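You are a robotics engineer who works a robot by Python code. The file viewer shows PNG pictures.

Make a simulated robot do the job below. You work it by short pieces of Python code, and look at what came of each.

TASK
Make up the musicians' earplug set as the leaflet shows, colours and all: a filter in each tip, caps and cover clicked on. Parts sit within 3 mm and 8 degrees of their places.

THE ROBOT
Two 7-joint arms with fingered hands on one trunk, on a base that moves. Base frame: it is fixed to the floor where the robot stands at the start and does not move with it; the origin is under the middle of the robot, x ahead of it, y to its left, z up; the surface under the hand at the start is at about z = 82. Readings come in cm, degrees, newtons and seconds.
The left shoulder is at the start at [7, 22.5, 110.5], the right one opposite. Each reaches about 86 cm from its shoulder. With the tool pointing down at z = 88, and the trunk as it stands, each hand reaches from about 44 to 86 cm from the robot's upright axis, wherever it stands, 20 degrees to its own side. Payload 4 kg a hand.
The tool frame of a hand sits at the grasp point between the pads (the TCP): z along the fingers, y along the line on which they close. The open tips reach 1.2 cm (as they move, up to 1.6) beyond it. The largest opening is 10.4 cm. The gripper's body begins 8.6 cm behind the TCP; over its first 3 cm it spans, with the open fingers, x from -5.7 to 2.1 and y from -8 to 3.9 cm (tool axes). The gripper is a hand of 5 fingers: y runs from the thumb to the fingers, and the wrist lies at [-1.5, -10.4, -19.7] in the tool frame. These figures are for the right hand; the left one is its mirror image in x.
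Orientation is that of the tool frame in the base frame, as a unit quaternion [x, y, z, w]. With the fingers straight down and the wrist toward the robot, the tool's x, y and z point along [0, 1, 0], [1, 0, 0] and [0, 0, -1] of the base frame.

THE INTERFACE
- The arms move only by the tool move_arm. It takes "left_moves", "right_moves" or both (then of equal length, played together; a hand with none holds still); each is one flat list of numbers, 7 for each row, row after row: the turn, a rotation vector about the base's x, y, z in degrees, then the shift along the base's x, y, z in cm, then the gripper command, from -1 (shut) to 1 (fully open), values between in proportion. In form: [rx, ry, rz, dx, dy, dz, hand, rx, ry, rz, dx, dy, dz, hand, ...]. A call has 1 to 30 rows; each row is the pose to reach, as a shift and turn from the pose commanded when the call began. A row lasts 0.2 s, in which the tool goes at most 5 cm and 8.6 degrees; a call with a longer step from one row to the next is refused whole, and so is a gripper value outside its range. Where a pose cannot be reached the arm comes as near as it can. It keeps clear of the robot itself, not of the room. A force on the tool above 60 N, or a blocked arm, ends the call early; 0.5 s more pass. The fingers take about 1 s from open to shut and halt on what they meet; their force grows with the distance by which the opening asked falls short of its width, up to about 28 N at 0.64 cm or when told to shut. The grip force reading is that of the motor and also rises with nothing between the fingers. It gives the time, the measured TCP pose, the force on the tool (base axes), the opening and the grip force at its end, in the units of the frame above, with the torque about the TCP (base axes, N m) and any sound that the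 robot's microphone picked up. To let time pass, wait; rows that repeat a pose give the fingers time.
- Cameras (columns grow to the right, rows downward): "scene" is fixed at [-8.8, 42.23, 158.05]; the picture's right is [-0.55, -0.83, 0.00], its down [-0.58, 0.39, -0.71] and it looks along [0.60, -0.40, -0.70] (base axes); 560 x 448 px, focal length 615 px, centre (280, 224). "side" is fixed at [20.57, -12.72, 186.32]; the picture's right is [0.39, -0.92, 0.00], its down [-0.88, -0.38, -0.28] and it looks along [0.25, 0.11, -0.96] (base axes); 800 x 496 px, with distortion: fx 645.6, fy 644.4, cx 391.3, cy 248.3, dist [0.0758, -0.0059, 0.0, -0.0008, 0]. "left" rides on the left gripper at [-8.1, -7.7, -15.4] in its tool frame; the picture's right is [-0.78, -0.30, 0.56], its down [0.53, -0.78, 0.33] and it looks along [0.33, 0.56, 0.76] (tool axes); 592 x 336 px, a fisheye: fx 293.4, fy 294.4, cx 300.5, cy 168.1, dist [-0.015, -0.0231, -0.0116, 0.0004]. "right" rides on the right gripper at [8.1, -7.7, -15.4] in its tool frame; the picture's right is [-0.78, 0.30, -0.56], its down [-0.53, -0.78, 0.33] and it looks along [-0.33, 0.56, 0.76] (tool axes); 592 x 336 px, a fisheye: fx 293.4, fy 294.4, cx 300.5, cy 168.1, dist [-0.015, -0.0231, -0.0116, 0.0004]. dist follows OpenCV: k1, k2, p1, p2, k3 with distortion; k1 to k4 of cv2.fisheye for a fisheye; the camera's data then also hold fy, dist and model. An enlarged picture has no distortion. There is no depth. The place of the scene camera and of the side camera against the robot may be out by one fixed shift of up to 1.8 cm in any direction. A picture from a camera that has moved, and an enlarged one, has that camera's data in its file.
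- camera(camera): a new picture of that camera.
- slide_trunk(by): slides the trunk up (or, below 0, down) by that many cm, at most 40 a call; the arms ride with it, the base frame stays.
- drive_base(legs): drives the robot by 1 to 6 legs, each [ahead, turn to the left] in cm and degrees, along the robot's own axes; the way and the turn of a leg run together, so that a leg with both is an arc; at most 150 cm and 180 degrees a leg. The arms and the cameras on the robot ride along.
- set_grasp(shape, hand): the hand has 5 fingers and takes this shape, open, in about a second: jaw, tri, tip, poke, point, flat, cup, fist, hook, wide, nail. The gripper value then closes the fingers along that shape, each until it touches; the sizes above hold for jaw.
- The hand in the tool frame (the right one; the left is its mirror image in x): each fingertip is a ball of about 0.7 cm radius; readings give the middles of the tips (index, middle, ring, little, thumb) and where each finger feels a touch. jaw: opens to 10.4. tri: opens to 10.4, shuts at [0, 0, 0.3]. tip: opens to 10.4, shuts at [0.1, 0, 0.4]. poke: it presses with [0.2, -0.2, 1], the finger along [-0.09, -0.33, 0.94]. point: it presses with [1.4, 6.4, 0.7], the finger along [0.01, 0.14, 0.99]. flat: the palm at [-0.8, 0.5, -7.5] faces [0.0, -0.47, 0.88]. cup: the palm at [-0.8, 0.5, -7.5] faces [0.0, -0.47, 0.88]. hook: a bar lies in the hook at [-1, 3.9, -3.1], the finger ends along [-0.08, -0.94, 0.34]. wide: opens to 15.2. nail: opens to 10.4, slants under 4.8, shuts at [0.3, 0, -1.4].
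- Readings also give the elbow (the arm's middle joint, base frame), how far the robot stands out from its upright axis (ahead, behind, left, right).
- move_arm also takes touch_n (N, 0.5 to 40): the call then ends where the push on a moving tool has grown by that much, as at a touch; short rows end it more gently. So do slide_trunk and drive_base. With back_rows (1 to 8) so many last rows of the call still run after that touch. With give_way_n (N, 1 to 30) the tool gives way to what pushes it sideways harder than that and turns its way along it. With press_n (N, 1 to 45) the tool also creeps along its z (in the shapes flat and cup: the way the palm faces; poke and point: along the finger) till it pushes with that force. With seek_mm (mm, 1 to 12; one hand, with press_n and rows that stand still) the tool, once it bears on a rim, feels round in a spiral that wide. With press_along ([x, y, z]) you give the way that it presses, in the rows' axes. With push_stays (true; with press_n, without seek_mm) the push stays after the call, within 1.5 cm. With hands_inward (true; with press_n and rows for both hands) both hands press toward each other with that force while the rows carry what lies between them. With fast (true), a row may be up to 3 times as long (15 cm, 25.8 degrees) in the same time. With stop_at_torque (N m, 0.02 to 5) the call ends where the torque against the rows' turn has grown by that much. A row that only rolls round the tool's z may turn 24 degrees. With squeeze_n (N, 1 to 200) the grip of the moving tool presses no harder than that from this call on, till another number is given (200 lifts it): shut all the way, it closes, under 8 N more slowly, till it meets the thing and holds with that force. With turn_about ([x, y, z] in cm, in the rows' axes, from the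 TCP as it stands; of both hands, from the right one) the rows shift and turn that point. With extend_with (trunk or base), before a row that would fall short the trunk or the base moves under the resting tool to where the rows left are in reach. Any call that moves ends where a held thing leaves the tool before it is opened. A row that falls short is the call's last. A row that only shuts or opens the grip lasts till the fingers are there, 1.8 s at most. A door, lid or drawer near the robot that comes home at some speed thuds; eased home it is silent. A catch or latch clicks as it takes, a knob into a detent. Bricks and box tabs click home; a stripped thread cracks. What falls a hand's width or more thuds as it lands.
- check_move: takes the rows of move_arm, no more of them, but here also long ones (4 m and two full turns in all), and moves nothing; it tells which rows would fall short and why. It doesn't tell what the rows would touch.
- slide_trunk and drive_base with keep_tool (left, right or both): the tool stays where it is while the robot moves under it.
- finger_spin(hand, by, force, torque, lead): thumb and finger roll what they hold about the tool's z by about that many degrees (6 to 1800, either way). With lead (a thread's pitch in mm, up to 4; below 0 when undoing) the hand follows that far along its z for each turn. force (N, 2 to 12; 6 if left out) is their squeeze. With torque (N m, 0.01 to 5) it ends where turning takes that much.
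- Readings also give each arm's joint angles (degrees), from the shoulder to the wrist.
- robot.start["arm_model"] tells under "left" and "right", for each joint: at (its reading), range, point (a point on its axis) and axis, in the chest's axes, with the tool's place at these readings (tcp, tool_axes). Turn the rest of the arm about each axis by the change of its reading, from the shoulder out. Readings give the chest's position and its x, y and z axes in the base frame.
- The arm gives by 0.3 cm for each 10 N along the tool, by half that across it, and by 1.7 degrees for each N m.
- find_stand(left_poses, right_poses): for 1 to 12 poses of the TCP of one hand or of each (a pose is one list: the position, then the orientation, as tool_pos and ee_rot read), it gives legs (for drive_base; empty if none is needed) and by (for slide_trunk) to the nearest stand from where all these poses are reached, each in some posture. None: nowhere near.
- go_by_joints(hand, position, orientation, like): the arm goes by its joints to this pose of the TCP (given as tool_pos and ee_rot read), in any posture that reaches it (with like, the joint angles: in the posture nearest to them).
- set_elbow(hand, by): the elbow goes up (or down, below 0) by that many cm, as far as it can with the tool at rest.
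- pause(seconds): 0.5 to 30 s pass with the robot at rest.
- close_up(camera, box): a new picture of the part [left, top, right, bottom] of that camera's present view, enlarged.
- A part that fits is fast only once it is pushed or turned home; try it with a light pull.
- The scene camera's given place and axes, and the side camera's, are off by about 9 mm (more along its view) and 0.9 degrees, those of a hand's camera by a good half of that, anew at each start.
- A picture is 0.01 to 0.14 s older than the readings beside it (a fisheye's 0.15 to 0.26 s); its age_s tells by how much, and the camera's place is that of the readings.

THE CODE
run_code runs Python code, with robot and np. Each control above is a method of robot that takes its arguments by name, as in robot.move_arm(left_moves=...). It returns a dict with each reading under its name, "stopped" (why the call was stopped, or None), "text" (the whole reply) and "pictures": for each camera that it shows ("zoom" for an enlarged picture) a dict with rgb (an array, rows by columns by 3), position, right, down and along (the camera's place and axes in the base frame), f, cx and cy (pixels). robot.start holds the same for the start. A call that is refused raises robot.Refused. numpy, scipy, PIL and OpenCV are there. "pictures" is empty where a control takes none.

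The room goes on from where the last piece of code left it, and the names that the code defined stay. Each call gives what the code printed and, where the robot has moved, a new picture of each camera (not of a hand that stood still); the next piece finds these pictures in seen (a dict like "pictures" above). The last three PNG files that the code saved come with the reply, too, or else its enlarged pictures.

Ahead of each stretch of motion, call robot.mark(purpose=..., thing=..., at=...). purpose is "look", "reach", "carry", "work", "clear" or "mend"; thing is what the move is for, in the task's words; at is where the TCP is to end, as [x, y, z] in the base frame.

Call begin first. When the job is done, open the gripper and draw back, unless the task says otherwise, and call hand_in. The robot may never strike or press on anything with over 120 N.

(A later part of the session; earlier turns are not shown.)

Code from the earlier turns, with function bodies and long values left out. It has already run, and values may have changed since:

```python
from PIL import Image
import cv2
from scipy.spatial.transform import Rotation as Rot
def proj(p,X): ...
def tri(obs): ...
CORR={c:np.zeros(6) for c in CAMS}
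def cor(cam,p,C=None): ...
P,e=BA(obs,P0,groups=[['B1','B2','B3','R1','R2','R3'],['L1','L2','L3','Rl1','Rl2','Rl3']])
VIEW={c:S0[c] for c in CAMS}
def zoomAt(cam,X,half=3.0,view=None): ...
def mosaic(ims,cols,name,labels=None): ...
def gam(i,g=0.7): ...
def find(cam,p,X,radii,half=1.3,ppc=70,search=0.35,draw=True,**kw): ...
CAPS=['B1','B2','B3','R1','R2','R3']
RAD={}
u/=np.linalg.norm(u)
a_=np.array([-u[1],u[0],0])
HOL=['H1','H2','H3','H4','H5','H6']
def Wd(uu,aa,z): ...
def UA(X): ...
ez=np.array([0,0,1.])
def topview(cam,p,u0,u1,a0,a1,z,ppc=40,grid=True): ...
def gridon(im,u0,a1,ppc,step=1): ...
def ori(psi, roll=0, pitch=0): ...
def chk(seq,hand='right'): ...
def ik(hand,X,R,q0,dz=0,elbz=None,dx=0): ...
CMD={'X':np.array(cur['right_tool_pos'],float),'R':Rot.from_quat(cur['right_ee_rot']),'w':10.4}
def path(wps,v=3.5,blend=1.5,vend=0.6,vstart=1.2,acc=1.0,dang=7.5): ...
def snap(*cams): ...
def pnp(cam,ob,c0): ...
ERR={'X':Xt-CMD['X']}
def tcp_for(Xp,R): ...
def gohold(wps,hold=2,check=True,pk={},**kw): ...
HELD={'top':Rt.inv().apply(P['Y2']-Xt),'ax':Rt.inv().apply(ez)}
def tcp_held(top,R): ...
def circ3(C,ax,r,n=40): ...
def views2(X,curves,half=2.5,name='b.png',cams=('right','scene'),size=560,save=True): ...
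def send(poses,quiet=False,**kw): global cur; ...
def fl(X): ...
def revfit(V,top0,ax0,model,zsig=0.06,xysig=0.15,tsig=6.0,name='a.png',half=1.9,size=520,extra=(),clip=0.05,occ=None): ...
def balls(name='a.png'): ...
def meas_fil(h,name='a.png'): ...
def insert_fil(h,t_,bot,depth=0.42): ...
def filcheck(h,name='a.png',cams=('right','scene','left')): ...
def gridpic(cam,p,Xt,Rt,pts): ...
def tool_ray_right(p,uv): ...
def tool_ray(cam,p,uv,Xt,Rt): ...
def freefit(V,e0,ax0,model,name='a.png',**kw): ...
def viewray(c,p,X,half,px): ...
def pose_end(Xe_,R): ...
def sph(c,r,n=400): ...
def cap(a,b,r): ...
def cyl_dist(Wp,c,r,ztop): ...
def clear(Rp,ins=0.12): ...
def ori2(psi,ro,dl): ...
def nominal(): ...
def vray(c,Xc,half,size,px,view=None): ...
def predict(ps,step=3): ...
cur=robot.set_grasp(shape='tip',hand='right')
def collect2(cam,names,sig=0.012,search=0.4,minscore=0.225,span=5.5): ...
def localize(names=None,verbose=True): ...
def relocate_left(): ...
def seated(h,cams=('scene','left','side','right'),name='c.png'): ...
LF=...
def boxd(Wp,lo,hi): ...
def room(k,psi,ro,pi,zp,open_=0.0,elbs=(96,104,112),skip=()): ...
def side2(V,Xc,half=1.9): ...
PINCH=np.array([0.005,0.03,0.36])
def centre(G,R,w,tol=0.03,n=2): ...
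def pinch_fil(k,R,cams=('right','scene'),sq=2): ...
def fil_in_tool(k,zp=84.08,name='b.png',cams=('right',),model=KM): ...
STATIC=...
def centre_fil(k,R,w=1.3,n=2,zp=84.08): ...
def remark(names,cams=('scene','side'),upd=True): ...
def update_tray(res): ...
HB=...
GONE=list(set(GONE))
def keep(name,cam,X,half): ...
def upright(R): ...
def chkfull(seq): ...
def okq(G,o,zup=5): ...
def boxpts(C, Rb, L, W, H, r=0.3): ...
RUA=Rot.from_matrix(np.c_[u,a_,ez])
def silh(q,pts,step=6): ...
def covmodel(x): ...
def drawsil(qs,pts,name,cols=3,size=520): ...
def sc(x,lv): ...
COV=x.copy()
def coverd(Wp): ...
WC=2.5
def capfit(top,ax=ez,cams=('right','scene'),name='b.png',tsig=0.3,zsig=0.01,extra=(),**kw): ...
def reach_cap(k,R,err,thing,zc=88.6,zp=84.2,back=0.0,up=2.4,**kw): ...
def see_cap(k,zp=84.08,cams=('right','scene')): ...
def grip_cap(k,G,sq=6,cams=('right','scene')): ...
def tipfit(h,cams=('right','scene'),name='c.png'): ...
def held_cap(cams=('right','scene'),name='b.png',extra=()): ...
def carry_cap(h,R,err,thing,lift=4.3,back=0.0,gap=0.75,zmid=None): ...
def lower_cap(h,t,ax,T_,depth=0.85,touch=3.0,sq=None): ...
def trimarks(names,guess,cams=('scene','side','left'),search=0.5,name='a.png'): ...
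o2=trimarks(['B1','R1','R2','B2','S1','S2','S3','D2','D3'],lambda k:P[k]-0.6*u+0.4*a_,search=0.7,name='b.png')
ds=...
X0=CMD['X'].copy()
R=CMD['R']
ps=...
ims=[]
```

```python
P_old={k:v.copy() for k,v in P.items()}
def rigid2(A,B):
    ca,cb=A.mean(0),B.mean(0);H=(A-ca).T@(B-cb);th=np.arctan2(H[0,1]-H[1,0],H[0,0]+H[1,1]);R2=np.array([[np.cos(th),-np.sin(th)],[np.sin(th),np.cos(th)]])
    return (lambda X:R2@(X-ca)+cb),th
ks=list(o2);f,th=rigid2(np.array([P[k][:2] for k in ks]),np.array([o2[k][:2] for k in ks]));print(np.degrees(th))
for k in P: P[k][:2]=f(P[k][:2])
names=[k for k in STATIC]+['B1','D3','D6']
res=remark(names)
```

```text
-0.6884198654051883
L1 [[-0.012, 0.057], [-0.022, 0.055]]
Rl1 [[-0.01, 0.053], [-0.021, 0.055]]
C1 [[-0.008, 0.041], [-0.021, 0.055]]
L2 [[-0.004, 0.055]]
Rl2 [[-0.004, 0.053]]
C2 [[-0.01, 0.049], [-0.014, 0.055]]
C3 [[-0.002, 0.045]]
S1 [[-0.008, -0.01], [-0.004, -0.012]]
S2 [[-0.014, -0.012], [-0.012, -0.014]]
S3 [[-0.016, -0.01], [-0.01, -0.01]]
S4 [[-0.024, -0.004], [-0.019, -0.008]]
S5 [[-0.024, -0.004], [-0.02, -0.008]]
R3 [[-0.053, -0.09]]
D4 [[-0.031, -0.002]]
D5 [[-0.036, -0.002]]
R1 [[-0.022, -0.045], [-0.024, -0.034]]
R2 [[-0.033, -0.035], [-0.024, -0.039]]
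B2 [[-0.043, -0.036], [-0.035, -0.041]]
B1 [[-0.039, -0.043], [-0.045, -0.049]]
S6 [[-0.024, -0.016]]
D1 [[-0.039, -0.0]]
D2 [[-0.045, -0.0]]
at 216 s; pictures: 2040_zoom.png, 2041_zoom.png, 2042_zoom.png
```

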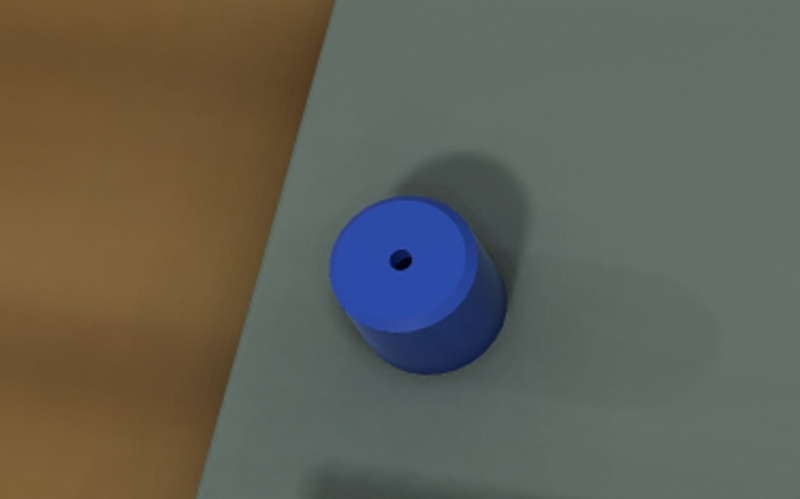

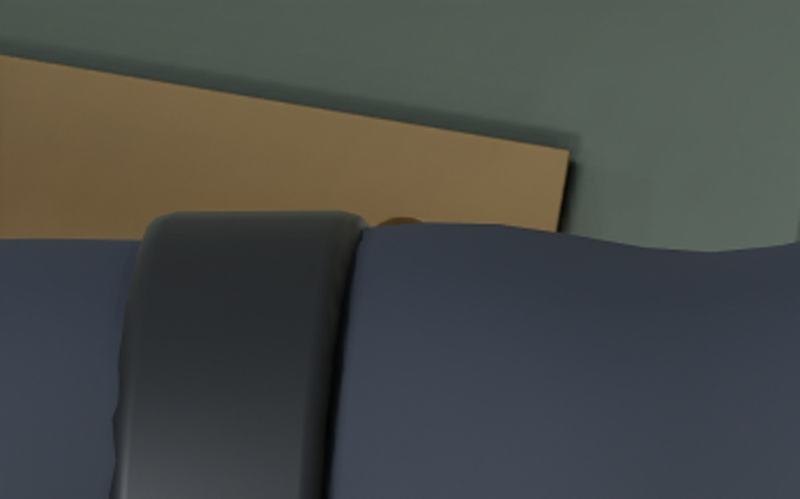

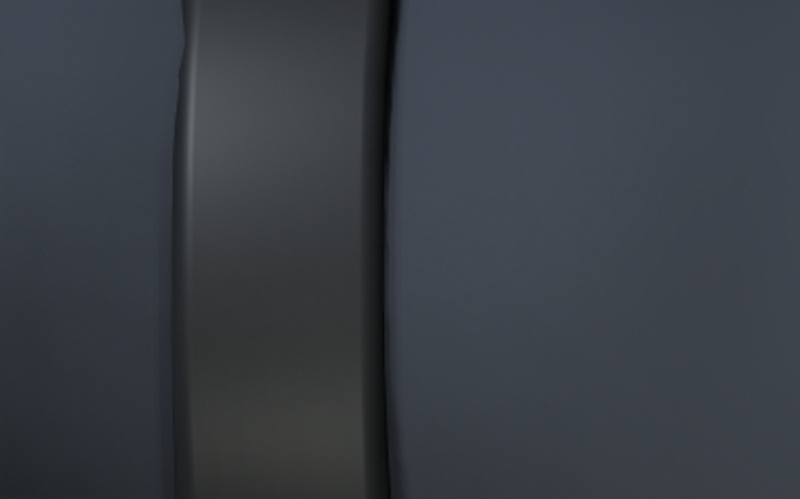

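```python
def update_all(res):
    g=[k for k in P if k[0] in 'SD' and k[1:].isdigit()];ks=[k for k in g if k in res]
    f,th=rigid2(np.array([P[k][:2] for k in ks]),np.array([P[k][:2]+np.mean(res[k],0)[:2] for k in ks]))
    for k in g: P[k][:2]=f(P[k][:2])
    H0={k:P[k].copy() for k in HOL};update_tray(res)
    for k in HOL: P['T'+k[1]][:2]+=(P[k]-H0[k])[:2]
    for k in CAPS:
        if k in res: P[k][:2]+=np.mean(res[k],0)[:2]
update_all(res)
print({k:np.round(UA(P[k]),2).tolist() for k in HOL+CAPS})
Xt,Rt=localize()
snap('left');ob=collect2('left',['L1','C1','L2','Rl2','C2','Rl1','B1','R1','R2','B2','S1','S2','S3']);CORR['left'],e=pnp('left',ob,CORR['left']);print(np.round(e,3))
TF=[('ring',0.02,0.5,1),('ring',0.0,0.41,1),('side',0.12,0.62,0.555),('ring',0.72,0.715,1),('ring',0.7,0.56,1),('ring',-0.42,0.22,0)]
def vis(c,X,m=10):
    q=cor(c,VIEW[c]);uv=proj(q,X)[0];H,W=VIEW[c]['rgb'].shape[:2];return m<uv[0]<W-m and m<uv[1]<H-m
ims=[]
for h,cams in (('H1',('right','scene','left','side')),('H2',('right','scene','left','side')),('H3',('right','scene','left','side')),('H4',('right','scene','left')),('H6',('scene',))):
    T_=P[h]+1.13*ez;V={c:zoomAt(c,T_-0.3*ez,2.2) for c in cams if vis(c,T_)}
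    t,ax=revfit(V,T_.copy(),ez.copy(),TF,name='t.png',tsig=8,zsig=0.05,xysig=0.2,half=1.4,size=300)
    print(h,'rim-hole',t-P[h]);ims.append(np.array(Image.open('t.png')))
    if len(V)>1: P['T'+h[1]]=t
mosaic(ims,1,'a.png')
t,ax=capfit(P['H5']+np.array([0.2,0.3,1.75]),np.array([0.1,0.17,0.98]),tsig=15,zsig=0.2,xysig=0.3,extra=[circ3(P['H5'],ez,0.8)]);print(t-P['H5'],t-1.28*ax-P['H5'])
```

```text
tray shift [-0.01  0.05] turn 0.06
{'H1': [-0.65, 0.69, 85.15], 'H2': [2.34, 0.64, 85.15], 'H3': [5.92, 0.6, 85.15], 'H4': [8.91, 0.56, 85.15], 'H5': [12.5, 0.5, 85.15], 'H6': [15.48, 0.46, 85.15], 'B1': [-2.86, 13.5, 84.3], 'B2': [24.16, 21.35, 84.3], 'B3': [28.89, 18.78, 84.3], 'R1': [11.61, 21.17, 84.3], 'R2': [17.42, 21.76, 84.3], 'R3': [20.03, -1.55, 84.3]}
marks 11/13 true-cmd [-0.01 -0.09  0.14] [-0.08  0.41 -0.03] [('L2', 0.61), ('Rl2', 0.48)]
[0.01 0.   0.01 0.02 0.02 0.01 0.01 0.01]
fit shift [0.02 0.06 0.06] tilt xy deg [-0.52 -1.75] score 0.83
H1 rim-hole [0.02 0.06 1.19]
fit shift [-0.01  0.06  0.02] tilt xy deg [-0.92 -2.63] score 0.83
H2 rim-hole [-0.01  0.06  1.15]
fit shift [-0.05  0.02  0.07] tilt xy deg [-0.34  0.74] score 0.82
H3 rim-hole [-0.05  0.02  1.2 ]
fit shift [-0.04  0.03  0.07] tilt xy deg [1.05 0.84] score 0.78
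H4 rim-hole [-0.04  0.03  1.2 ]
fit shift [0.06 0.04 0.  ] tilt xy deg [ 4.25 -2.55] score 0.76
H6 rim-hole [0.06 0.04 1.13]
fit shift [0.07 0.   0.01] tilt xy deg [6.09 6.74] score 0.81
[0.27 0.3  1.76] [0.13 0.15 0.49]
at 216 s; pictures: t.png, a.png, b.png
```

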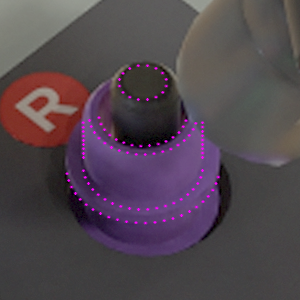

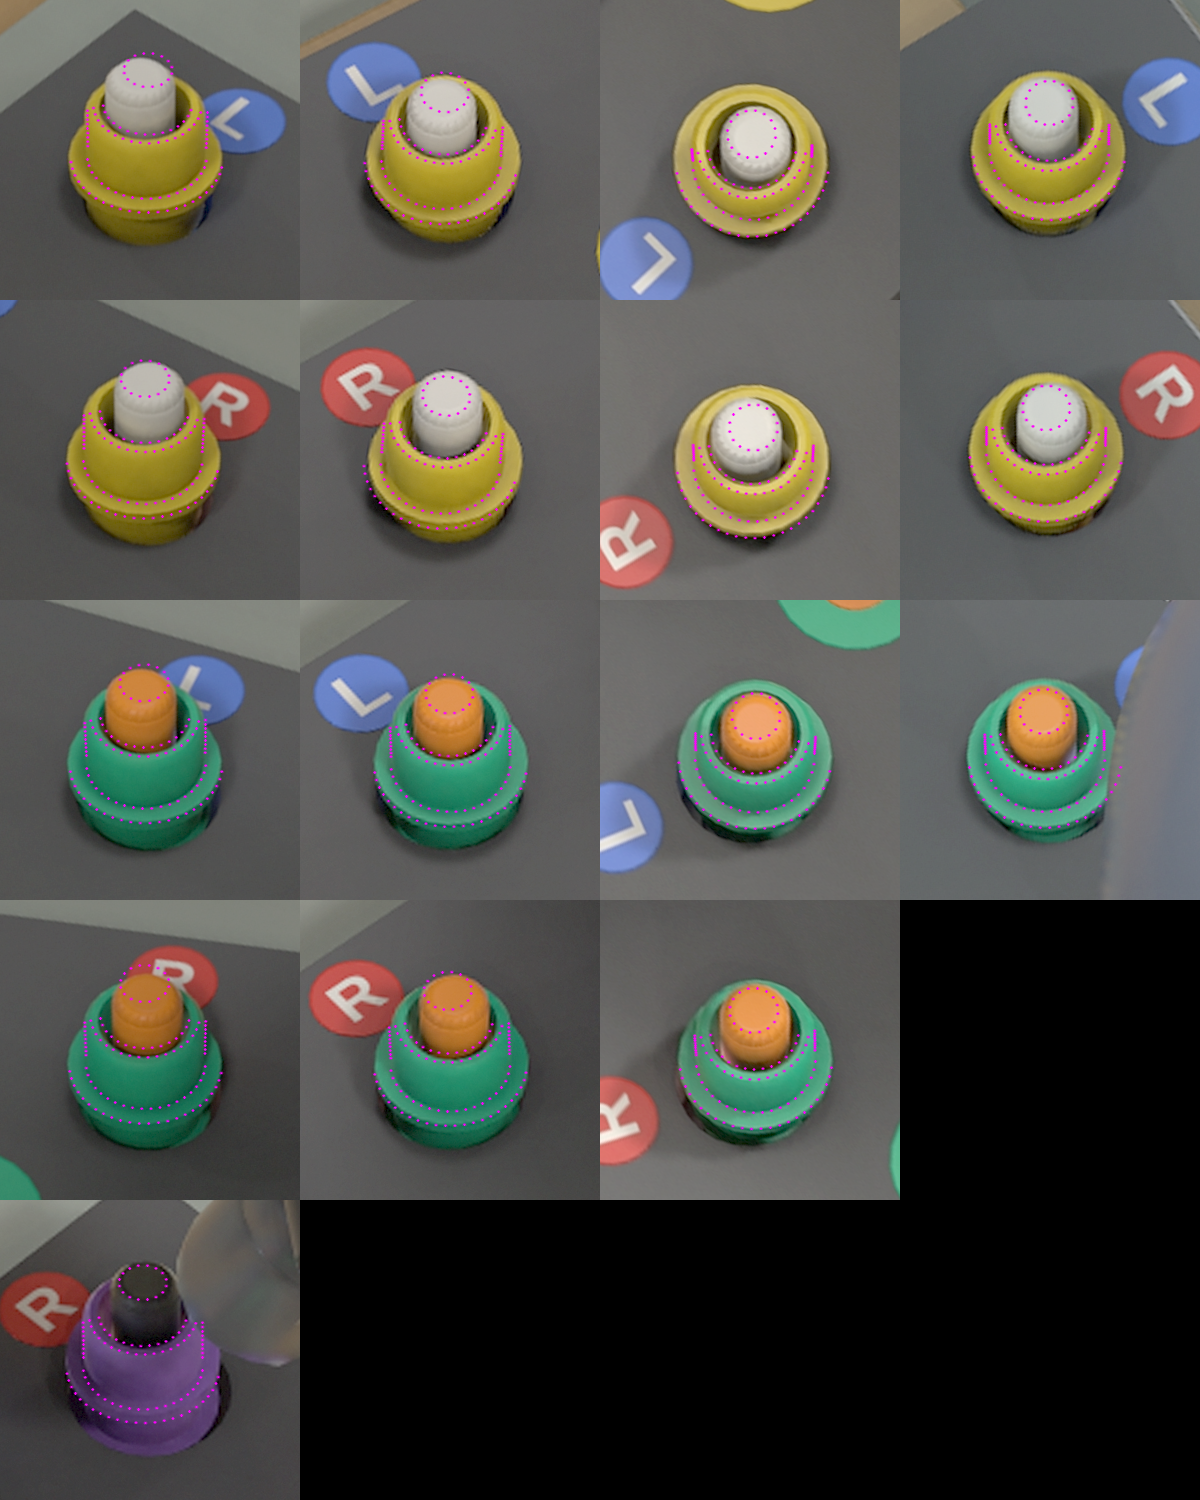

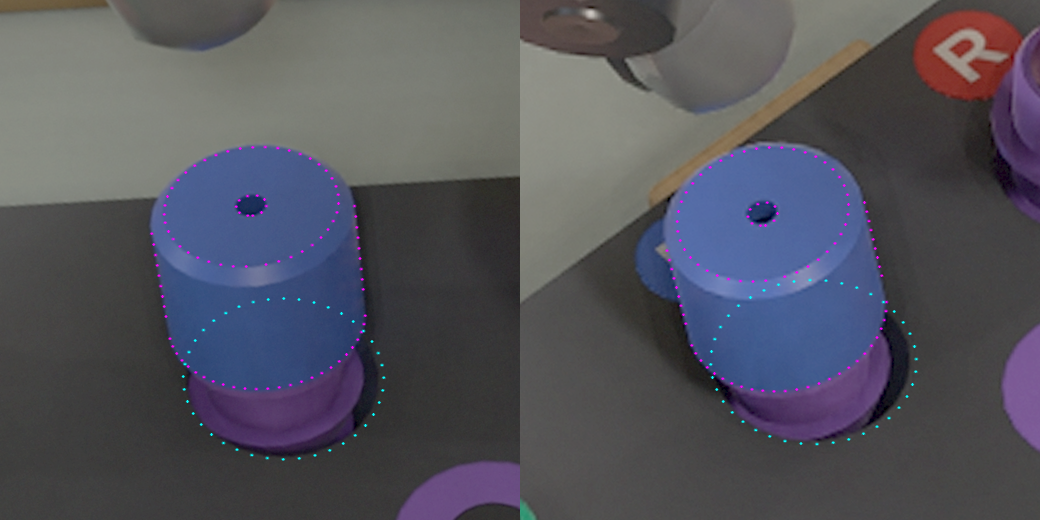

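```python
ims=[]
for c in ('scene','side','left'):
    p=zoomAt(c,Wd(18,23,83),13)
    im=topview(c,p,6,32,20,28,82.8,ppc=50)
    ims.append(gridon(gam(im,0.6).copy(),6,28,50))
mosaic(ims,1,'a.png')
```

```text
at 216 s; pictures: a.png
```

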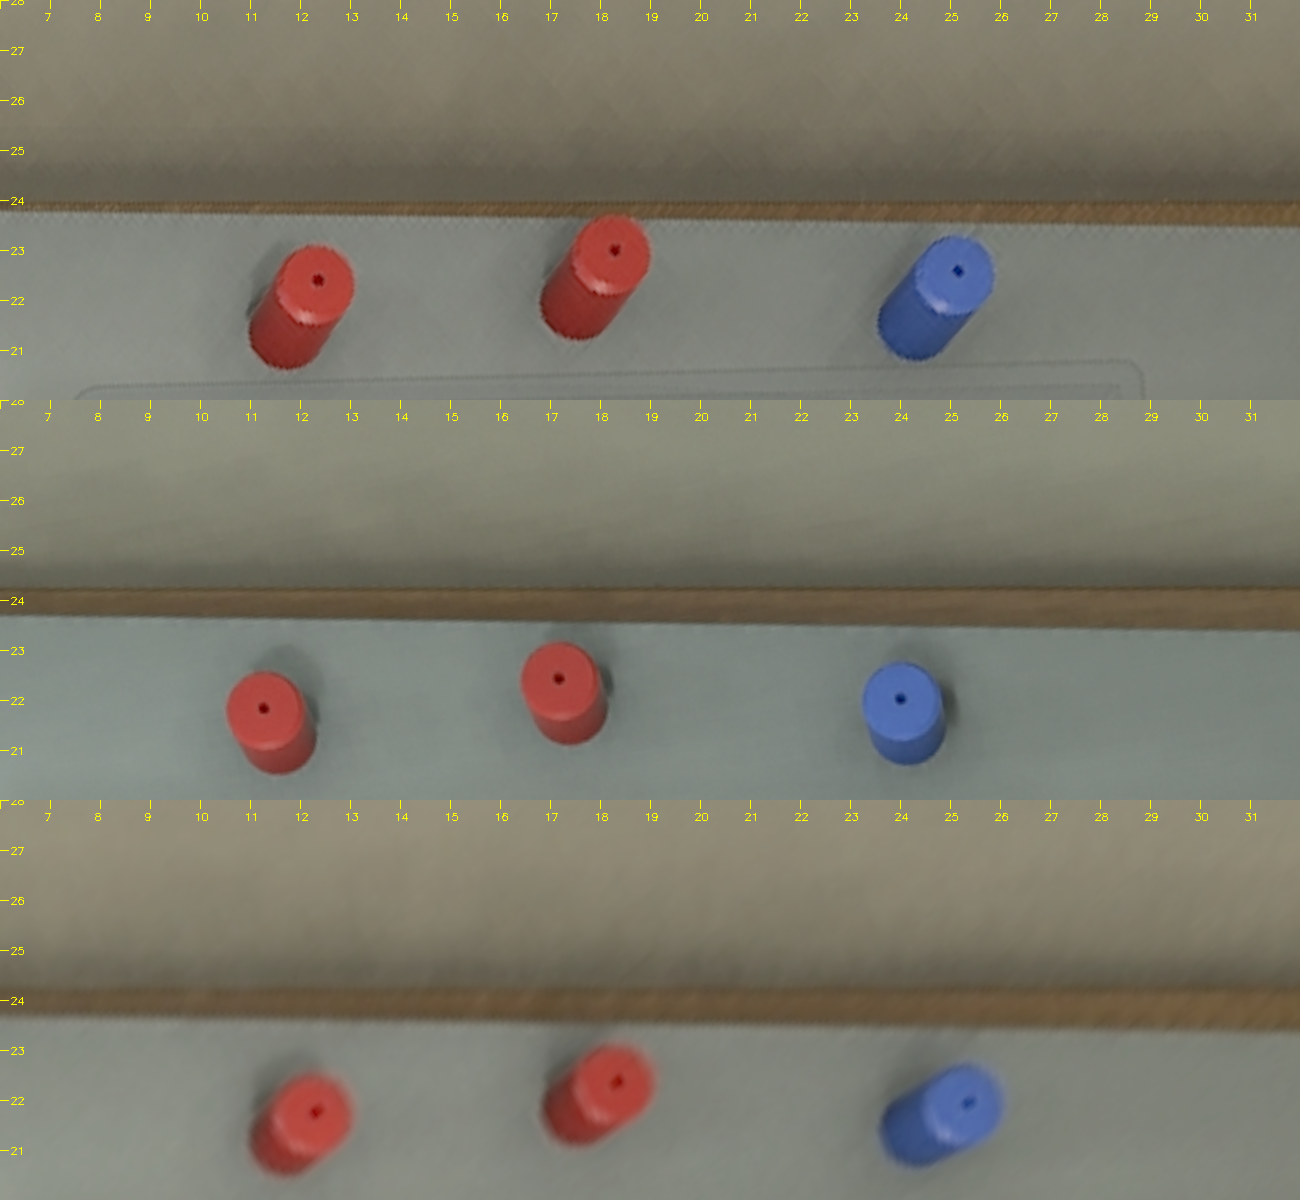

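```python
ks=['S1','S2','S3','S4','S5','S6','D1','D2'];fm,thm=rigid2(np.array([P_old[k][:2] for k in ks]),np.array([P[k][:2] for k in ks]))
c_=Wd(COV[0],COV[1],83.02);c_[:2]=fm(c_[:2]);COV0=COV.copy();COV[:2]=UA(c_)[:2];COV[2]+=np.degrees(thm);print(COV)
def coverd(Wp):
    Rb=Rot.from_euler('z',COV[2],degrees=True)*RUA;U=Rb.inv().apply(Wp-Wd(COV[0],COV[1],83.02))
    d=np.maximum(np.array([-COV[3]/2,-COV[4]/2,-3])-U,U-np.array([COV[3]/2,COV[4]/2,COV[5]]));return np.linalg.norm(np.maximum(d,0),axis=1)+np.minimum(d.max(1),0)
def dense(open_):
    C=np.array([h[0] for h in HB],float);r=np.array([h[1] for h in HB])
    C[[0,1,2],1]+=open_*np.array([1,0.85,0.5]);C[[11,12,13],1]-=open_*np.array([1,0.75,0.5])
    ex=[];er=[]
    for i,j in ((0,1),(1,2),(2,3),(11,12),(12,13),(13,14),(14,15),(4,7),(5,8),(6,9)):
        ex.append((C[i]+C[j])/2);er.append((r[i]+r[j])/2-0.05)
    return np.vstack([C,ex]),np.r_[r,er]
def clear(k,o,zp=84.1,open_=0.6,arm=False):
    R=ori(*o);G=P[k].copy();G[2]=zp;X=G-R.apply(PINCH);C,r=dense(open_);Wp=X+R.apply(C);A=(Wp-Wd(0,0,0))@a_
    wall=(24.6-A-r).min();cov=(coverd(Wp)-r).min();mat=(Wp[:,2]-r-83.02).min()
    oth=min([np.min(np.hypot(np.maximum(np.hypot(*(Wp[:,:2]-P[q][:2]).T)-0.78,0),np.maximum(Wp[:,2]-P[q][2],0))-r) for q in CAPS if q!=k and q not in GONE]+[9])
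    lf=np.min(np.linalg.norm(Wp[:,None]-LF[None],axis=2).min(1)-r);fo=9
    if arm:
        q,e,pts=ik('right',X,R,np.array([90,20,-100,95,55,-46,22.]),0,111);seg=pts[3]+np.linspace(0,1,20)[:,None]*(pts[5]-pts[3]);fo=np.linalg.norm(seg[:,None]-LF[None],axis=2).min()-4.2
    return np.round([wall,cov,oth,lf,fo],2)
for k in ('B2','R2','R1'):
    for ro in (24,28,32,36):
        print(k,ro,[(ps,clear(k,(ps,ro,2),arm=(k=='B2'))[[0,1,3,4] if k=='B2' else [0,1]].tolist()) for ps in (70,75,80,85,90,100)])
```

```text
[16.29 15.26  1.41 20.46  5.31  3.31  0.29]
B2 24 [(70, [0.3, 0.31, 4.82, 3.88]), (75, [0.41, 0.62, 3.82, 2.95]), (80, [0.54, 0.93, 2.88, 2.03]), (85, [0.69, 1.24, 2.03, 1.13]), (90, [0.85, 1.18, 1.33, 0.26]), (100, [1.19, 0.72, 0.58, -1.28])]
B2 28 [(70, [0.75, 0.13, 5.47, 4.6]), (75, [0.88, 0.45, 4.37, 3.63]), (80, [1.02, 0.77, 3.31, 2.65]), (85, [1.17, 1.08, 2.3, 1.66]), (90, [1.33, 0.93, 1.4, 0.69]), (100, [1.67, 0.48, 0.11, -1.09])]
B2 32 [(70, [1.21, -0.04, 6.1, 5.27]), (75, [1.35, 0.29, 4.92, 4.26]), (80, [1.5, 0.61, 3.76, 3.22]), (85, [1.65, 0.94, 2.63, 2.12]), (90, [1.81, 0.69, 1.56, 1.04]), (100, [2.13, 0.24, -0.19, -0.97])]
B2 36 [(70, [1.67, -0.19, 6.7, 5.89]), (75, [1.82, 0.14, 5.45, 4.84]), (80, [1.98, 0.47, 4.21, 3.73]), (85, [2.14, 0.72, 2.98, 2.57]), (90, [2.3, 0.45, 1.79, 1.42]), (100, [2.12, -0.0, -0.36, -0.83])]
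R2 24 [(70, [-0.11, 0.66]), (75, [0.01, 0.88]), (80, [0.14, 1.13]), (85, [0.28, 1.37]), (90, [0.44, 1.63]), (100, [0.79, 1.21])]
R2 28 [(70, [0.35, 0.44]), (75, [0.47, 0.65]), (80, [0.61, 0.89]), (85, [0.76, 1.1]), (90, [0.92, 1.34]), (100, [1.26, 0.97])]
R2 32 [(70, [0.8, 0.21]), (75, [0.94, 0.42]), (80, [1.09, 0.63]), (85, [1.25, 0.82]), (90, [1.41, 1.04]), (100, [1.72, 0.73])]
R2 36 [(70, [1.26, -0.01]), (75, [1.42, 0.18]), (80, [1.58, 0.36]), (85, [1.74, 0.54]), (90, [1.9, 0.74]), (100, [1.72, 0.49])]
R1 24 [(70, [0.48, 0.26]), (75, [0.6, 0.51]), (80, [0.73, 0.75]), (85, [0.87, 1.0]), (90, [1.03, 1.28]), (100, [1.38, 0.82])]
R1 28 [(70, [0.94, 0.09]), (75, [1.06, 0.3]), (80, [1.2, 0.52]), (85, [1.35, 0.77]), (90, [1.51, 1.02]), (100, [1.85, 0.58])]
R1 32 [(70, [1.39, -0.07]), (75, [1.53, 0.08]), (80, [1.68, 0.28]), (85, [1.84, 0.53]), (90, [2.0, 0.74]), (100, [2.31, 0.34])]
R1 36 [(70, [1.85, -0.24]), (75, [2.01, -0.14]), (80, [2.16, 0.05]), (85, [2.33, 0.29]), (90, [2.49, 0.47]), (100, [2.31, 0.1])]
at 216 s; pictures: none, as the robot has not moved
```

```python
for k in ('L2','Rl2','L1'):
    pass
R=ori(84,28,2);ERR['X']=np.array([0.0,-0.12,-0.08]);G=P['B2'].copy();G[2]=84.1;Xg=tcp_for(G,R)
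hov=Xg+[0,0,1.9];ov=Xg+[0,0,5.0]-0.8*a_
wps=[(ov,R,WC),(hov,R,WC,1.2)]
ps=path(wps,vstart=0.8,vend=0.35,acc=0.7,blend=1.5)
def pathclear(ps,open_=0.6,step=2):
    q=np.array(cur['right_joint angles'],float);dz=cur['chest position'][2]-110.53;C,r=dense(open_)
    for i,(X,R_,w) in enumerate(ps):
        q,e,pts=ik('right',X,R_,q,dz)
        if i%step and i!=len(ps)-1: continue
        Wp=X+ERR['X']+R_.apply(C);seg=pts[3]+np.linspace(0,1,20)[:,None]*(pts[5]-pts[3])
        print(i,'wall %.1f cover %.1f low %.1f leaf %.1f fore %.1f elbz %.0f e %.1f'%((24.6-(Wp-Wd(0,0,0))@a_-r).min(),(coverd(Wp)-r).min(),(Wp[:,2]-r).min(),np.min(np.linalg.norm(Wp[:,None]-LF[None],axis=2).min(1)-r),np.linalg.norm(seg[:,None]-LF[None],axis=2).min()-4.2,pts[3][2],e))
pathclear(ps);print(chk([(ov,R),(Xg,R)]))
```

```text
0 wall 19.5 cover 10.1 low 88.6 leaf 24.1 fore 18.7 elbz 113 e 0.0
2 wall 16.3 cover 7.2 low 88.5 leaf 21.2 fore 19.0 elbz 113 e 0.0
4 wall 11.4 cover 3.0 low 88.4 leaf 17.0 fore 15.5 elbz 113 e 0.0
6 wall 6.4 cover 2.0 low 88.4 leaf 10.5 fore 10.1 elbz 113 e 0.0
8 wall 3.0 cover 2.1 low 88.3 leaf 5.9 fore 5.6 elbz 111 e 0.0
10 wall 1.6 cover 2.1 low 86.9 leaf 3.7 fore 3.4 elbz 109 e 0.0
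12 wall 1.1 cover 1.5 low 85.2 leaf 3.0 fore 2.5 elbz 108 e 0.0
every row is in reach
at 216 s; pictures: scene, side
```

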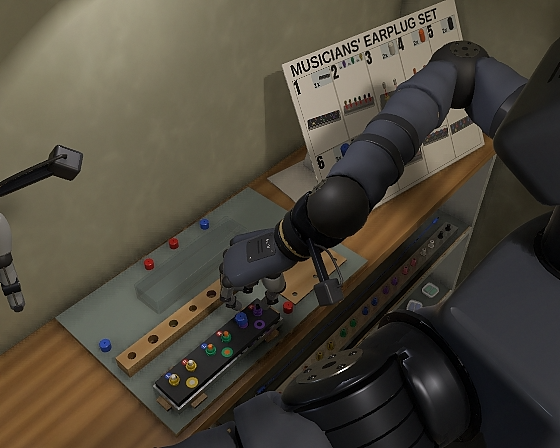

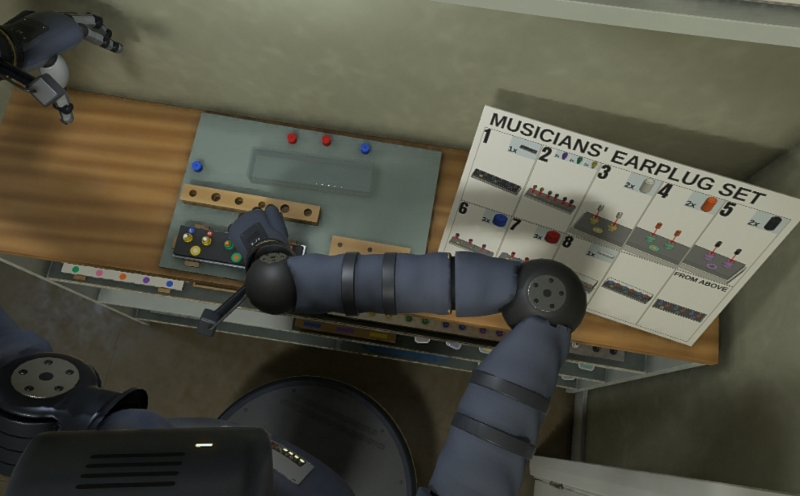

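```python
CMD['X']=CMD['X']+np.array([-0.14,-0.05,0.29])
robot.mark(purpose='reach',thing='blue cap',at=fl(Xg))
gohold(wps,hold=3,pk=dict(vstart=0.8,vend=0.35,acc=0.7,blend=1.5))
G=see_cap('B2',zp=84.1)
```

```text
t 219.1 uaz [24.09 21.3  86.17] F [0.3, 0.2, 0.6] w 2.37 gf 0.0 stop  | right_mean force: [0.13, 0.31, -0.26]
marks 4/4 true-cmd [-0.03 -0.1  -0.16] [-0.4   0.56 -0.28] []
fit shift [-0.   -0.   -0.01] tilt xy deg [-0.04 -0.02] score 0.75
pinch - target (tool) [-0.81  0.07 -1.62] base [-0.03  0.02  1.82]
at 219 s; pictures: scene, right, side, b.png
```

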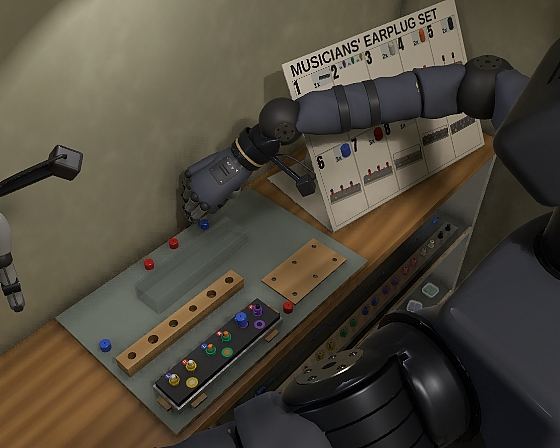

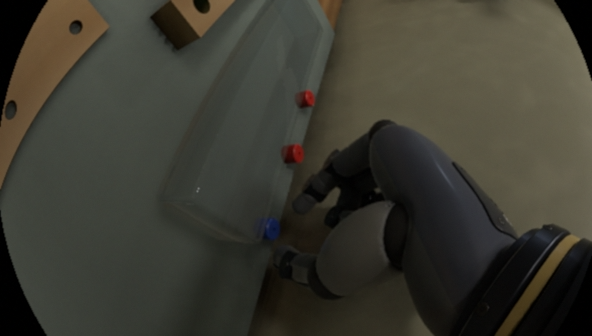

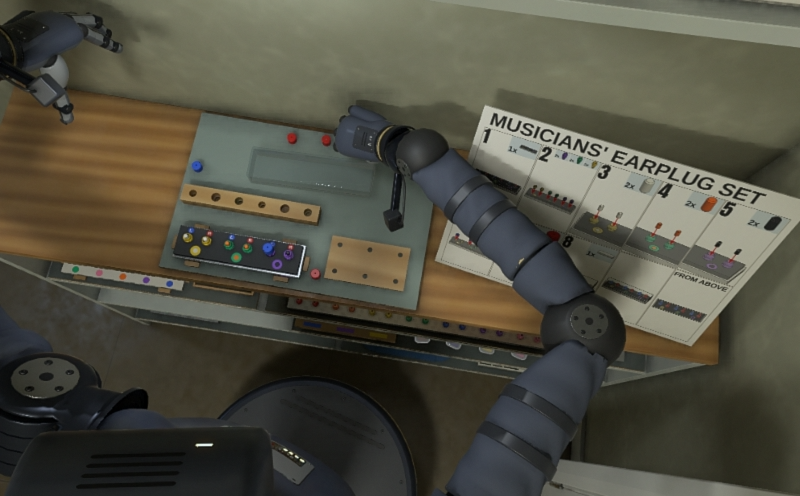

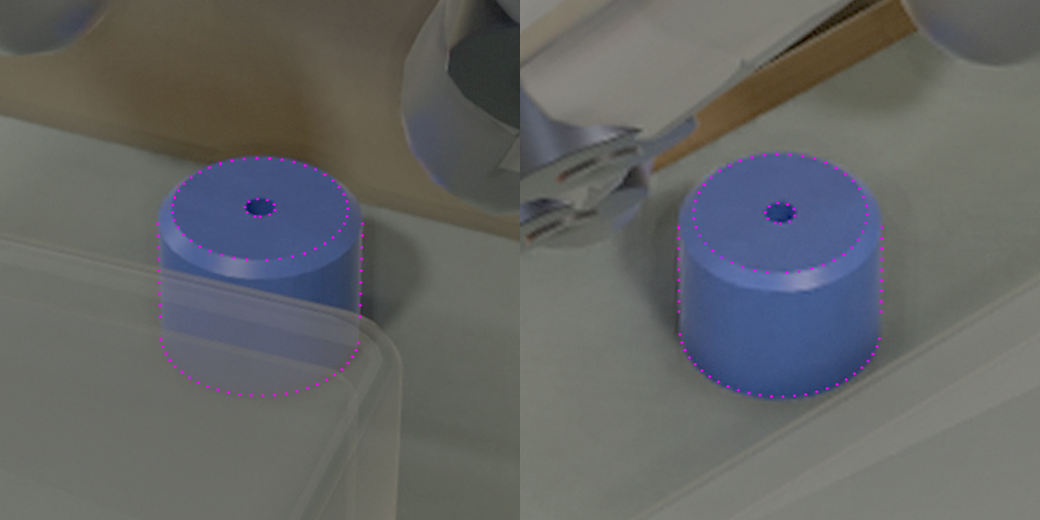

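```python
def descend_cap(k,G,cams=('right','scene')):
    R=CMD['R'];Xg=tcp_for(G,R)
    gohold([(Xg+[0,0,0.8],R,WC,0.8),(Xg,R,WC,0.6)],hold=3,pk=dict(vstart=0.5,vend=0.3,acc=0.7,blend=0.4),touch_n=3)
    return see_cap(k,G[2],cams)
G=descend_cap('B2',G,('right',))
```

```text
t 220.6 uaz [24.09 21.28 84.34] F [-0.5, -0.7, 0.2] w 2.37 gf 0.0 stop  | right_mean force: [-0.49, 0.22, 0.11]
marks 3/3 true-cmd [ 0.07 -0.02 -0.18] [-0.07 -0.05 -0.04] []
fit shift [-0.01 -0.01  0.  ] tilt xy deg [-0.16 -0.14] score 0.68
pinch - target (tool) [-0.09  0.06  0.07] base [ 0.1   0.08 -0.02]
at 221 s; pictures: scene, right, side, b.png
```

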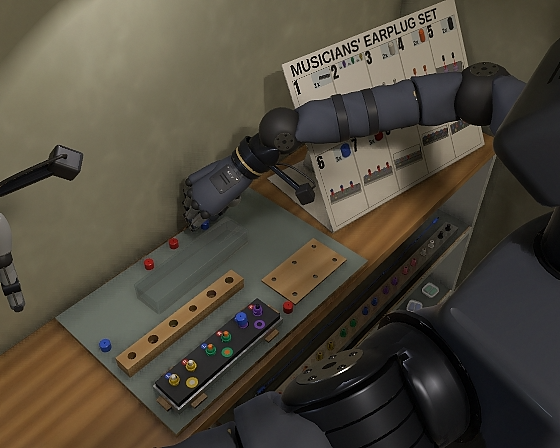

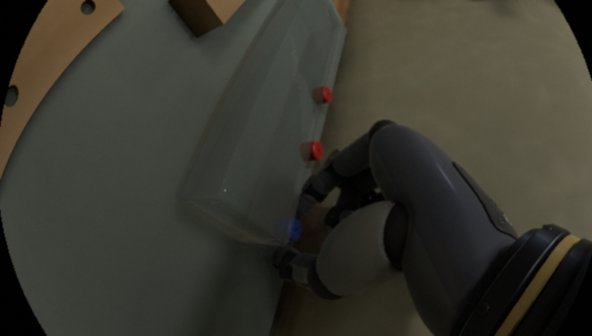

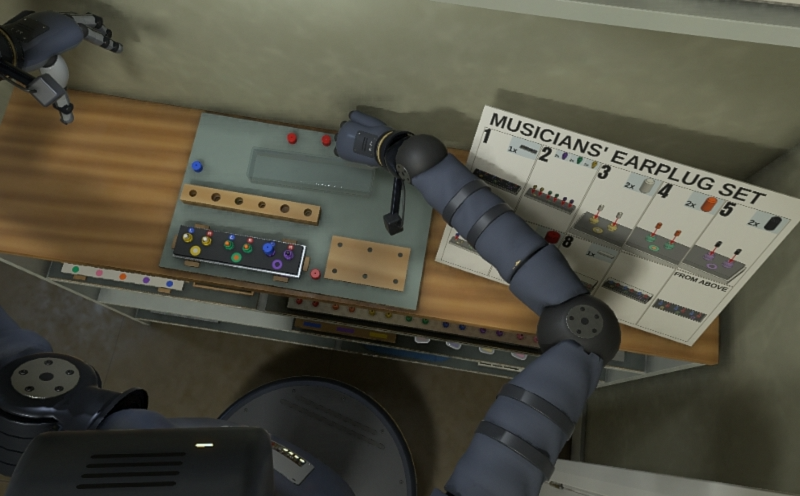

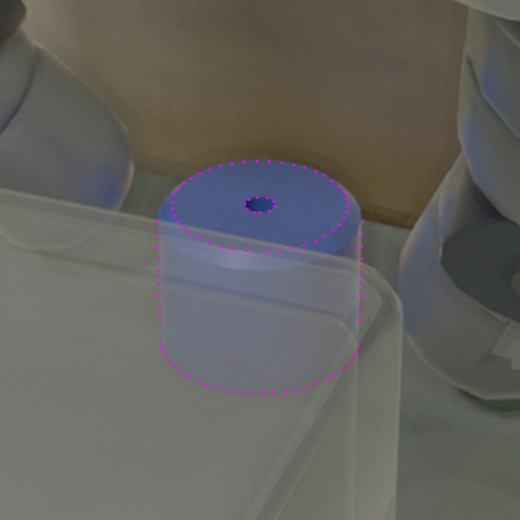

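```python
def ballcirc(c,X,r):
    d=X-cor(c,VIEW[c])['position'];return circ3(X,d/np.linalg.norm(d),r,48)
def showballs(Xc,w,cams=('right','scene','left','side'),half=3.2,extra=(),name='a.png',size=640):
    Xt,Rt=ERR['T'];ims=[]
    for c in cams:
        if not vis(c,Xc): continue
        cv_=[ballcirc(c,Xt+Rt.apply([0.03,w/2+0.68,0.42]),0.67),ballcirc(c,Xt+Rt.apply([0.02,-w/2-0.72,0.27]),0.755)]+list(extra)
        ims+=views2(Xc,cv_,half,cams=(c,),size=size,save=False)
    mosaic(ims,2,name)
snap('scene','side','left')
showballs(G,2.45,extra=[circ3(P['B2'],ez,0.665)])
```

```text
at 221 s; pictures: a.png
```

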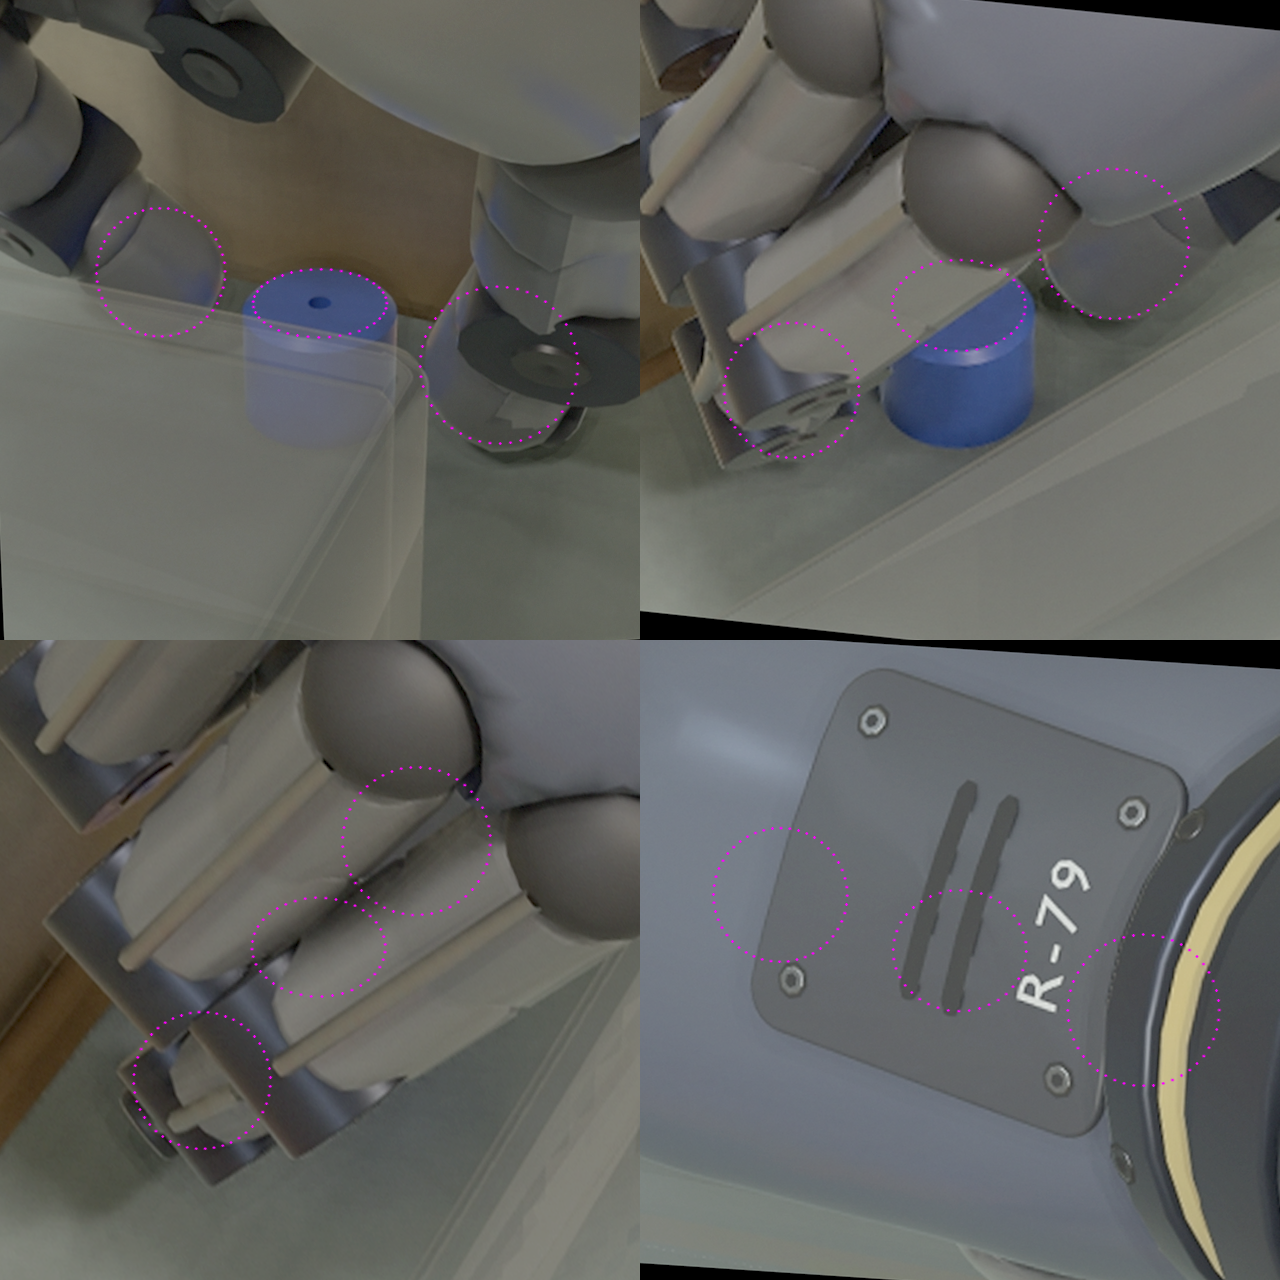

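```python
WK=0.8
def grip_cap(k,G,sq=5,cams=('right','scene')):
    R=CMD['R'];Xg=tcp_for(G,R)
    send([(Xg,R,CMD['w']),(Xg,R,CMD['w']),(Xg,R,WK),(Xg,R,WK)],squeeze_n=sq)
    if k in STATIC: STATIC.remove(k)
    GONE.append(k)
    Xt,Rt=nominal();t,ax=capfit(P[k],cams=cams,tsig=5,zsig=0.03)
    HELD['top']=Rt.inv().apply(t-Xt);HELD['ax']=Rt.inv().apply(ax);print('held',HELD['top'],HELD['ax'],'axis at pinch',HELD['top']-0.25*HELD['ax'])
grip_cap('B2',G)
```

```text
t 222.3 uaz [24.07 21.19 84.43] F [0.3, 0.5, 0.0] w 1.04 gf 5.0 stop  | right_mean force: [0.19, 0.16, 0.3] / right_touch: [[0.01, 0.71, 0.45], -, -, -, [0.07, -0.82, 0.26]]
fit shift [ 0.08 -0.11  0.08] tilt xy deg [-1.24 -1.77] score 0.47
held [-0.19 -0.07  0.15] [-0.45  0.   -0.89] axis at pinch [-0.08 -0.07  0.37]
at 222 s; pictures: scene, right, side, b.png
```

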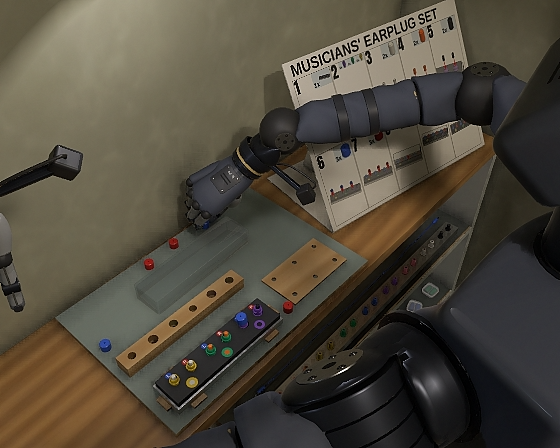

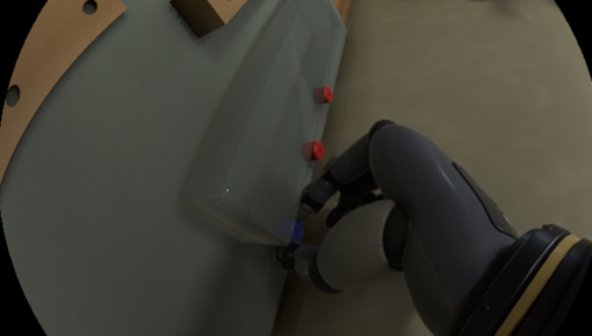

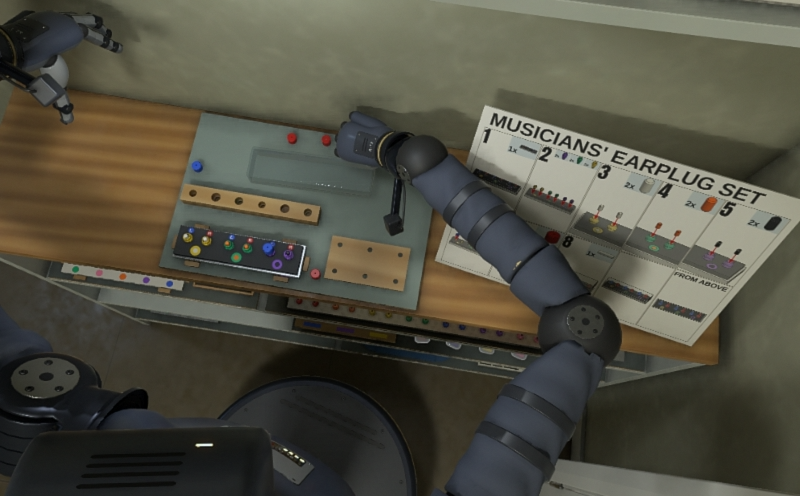

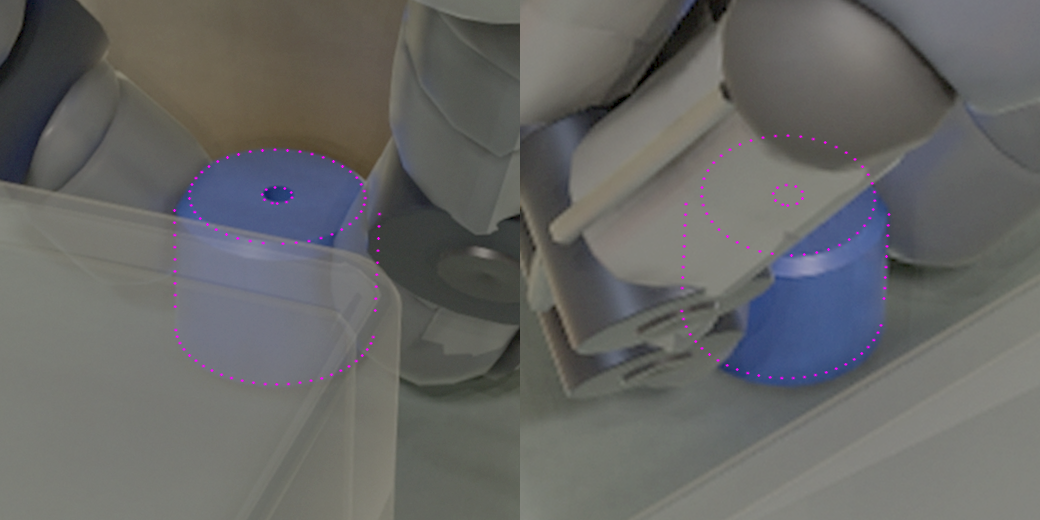

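```python
def carry_cap(h,R,err,thing,lift=4.6,back=0.0,gap=0.75):
    ERR['X']=np.array(err,float);R=upright(R)
    Xh=tcp_held(P['T'+h[1]]+(gap+1.28)*ez,R);u0=CMD['X']+[0,0,lift]-back*a_;ov=Xh+[0,0,0.6]
    robot.mark(purpose='carry',thing=thing,at=fl(Xh-[0,0,gap+0.6]))
    gohold([(u0,CMD['R'],WK,1.5),(ov,R,WK),(Xh,R,WK)],hold=3,pk=dict(vstart=0.6,vend=0.3,acc=0.7,blend=1.0))
    localize()
for k in ('L2','Rl2'):
    pass
carry_cap('H3',ori(55,28,2),[0.12,-0.08,-0.14],'blue cap',back=0.4)
snap('scene','left')
t,ax=held_cap();T_,tax=tipfit('H3');print('bottom - rim',t-1.28*ax-T_,'stored',P['T3']-P['H3'])
```

```text
t 226.0 uaz [ 5.6   0.32 88.36] F [-0.3, 0.0, 0.0] w 0.96 gf 5.1 stop  | right_mean force: [0.15, -0.25, 0.01] / right_touch: [[0.02, 0.52, 0.33], -, -, -, [-0.08, -0.9, 0.27]]
marks 5/7 true-cmd [ 0.11 -0.05 -0.13] [-0.04  0.37  0.06] [('L2', 0.13), ('Rl2', 0.38)]
fit shift [-0.01 -0.03 -0.  ] tilt xy deg [ 1.48 -0.5 ] score 0.53
held [-0.18 -0.1   0.15]
fit shift [ 0.02 -0.    0.01] tilt xy deg [0.93 0.65] score 0.74
tip rim - hole [-0.03  0.02  1.2 ]
bottom - rim [-0.08  0.02  0.75] stored [-0.05  0.02  1.2 ]
at 226 s; pictures: scene, right, side, b.png, c.png
```

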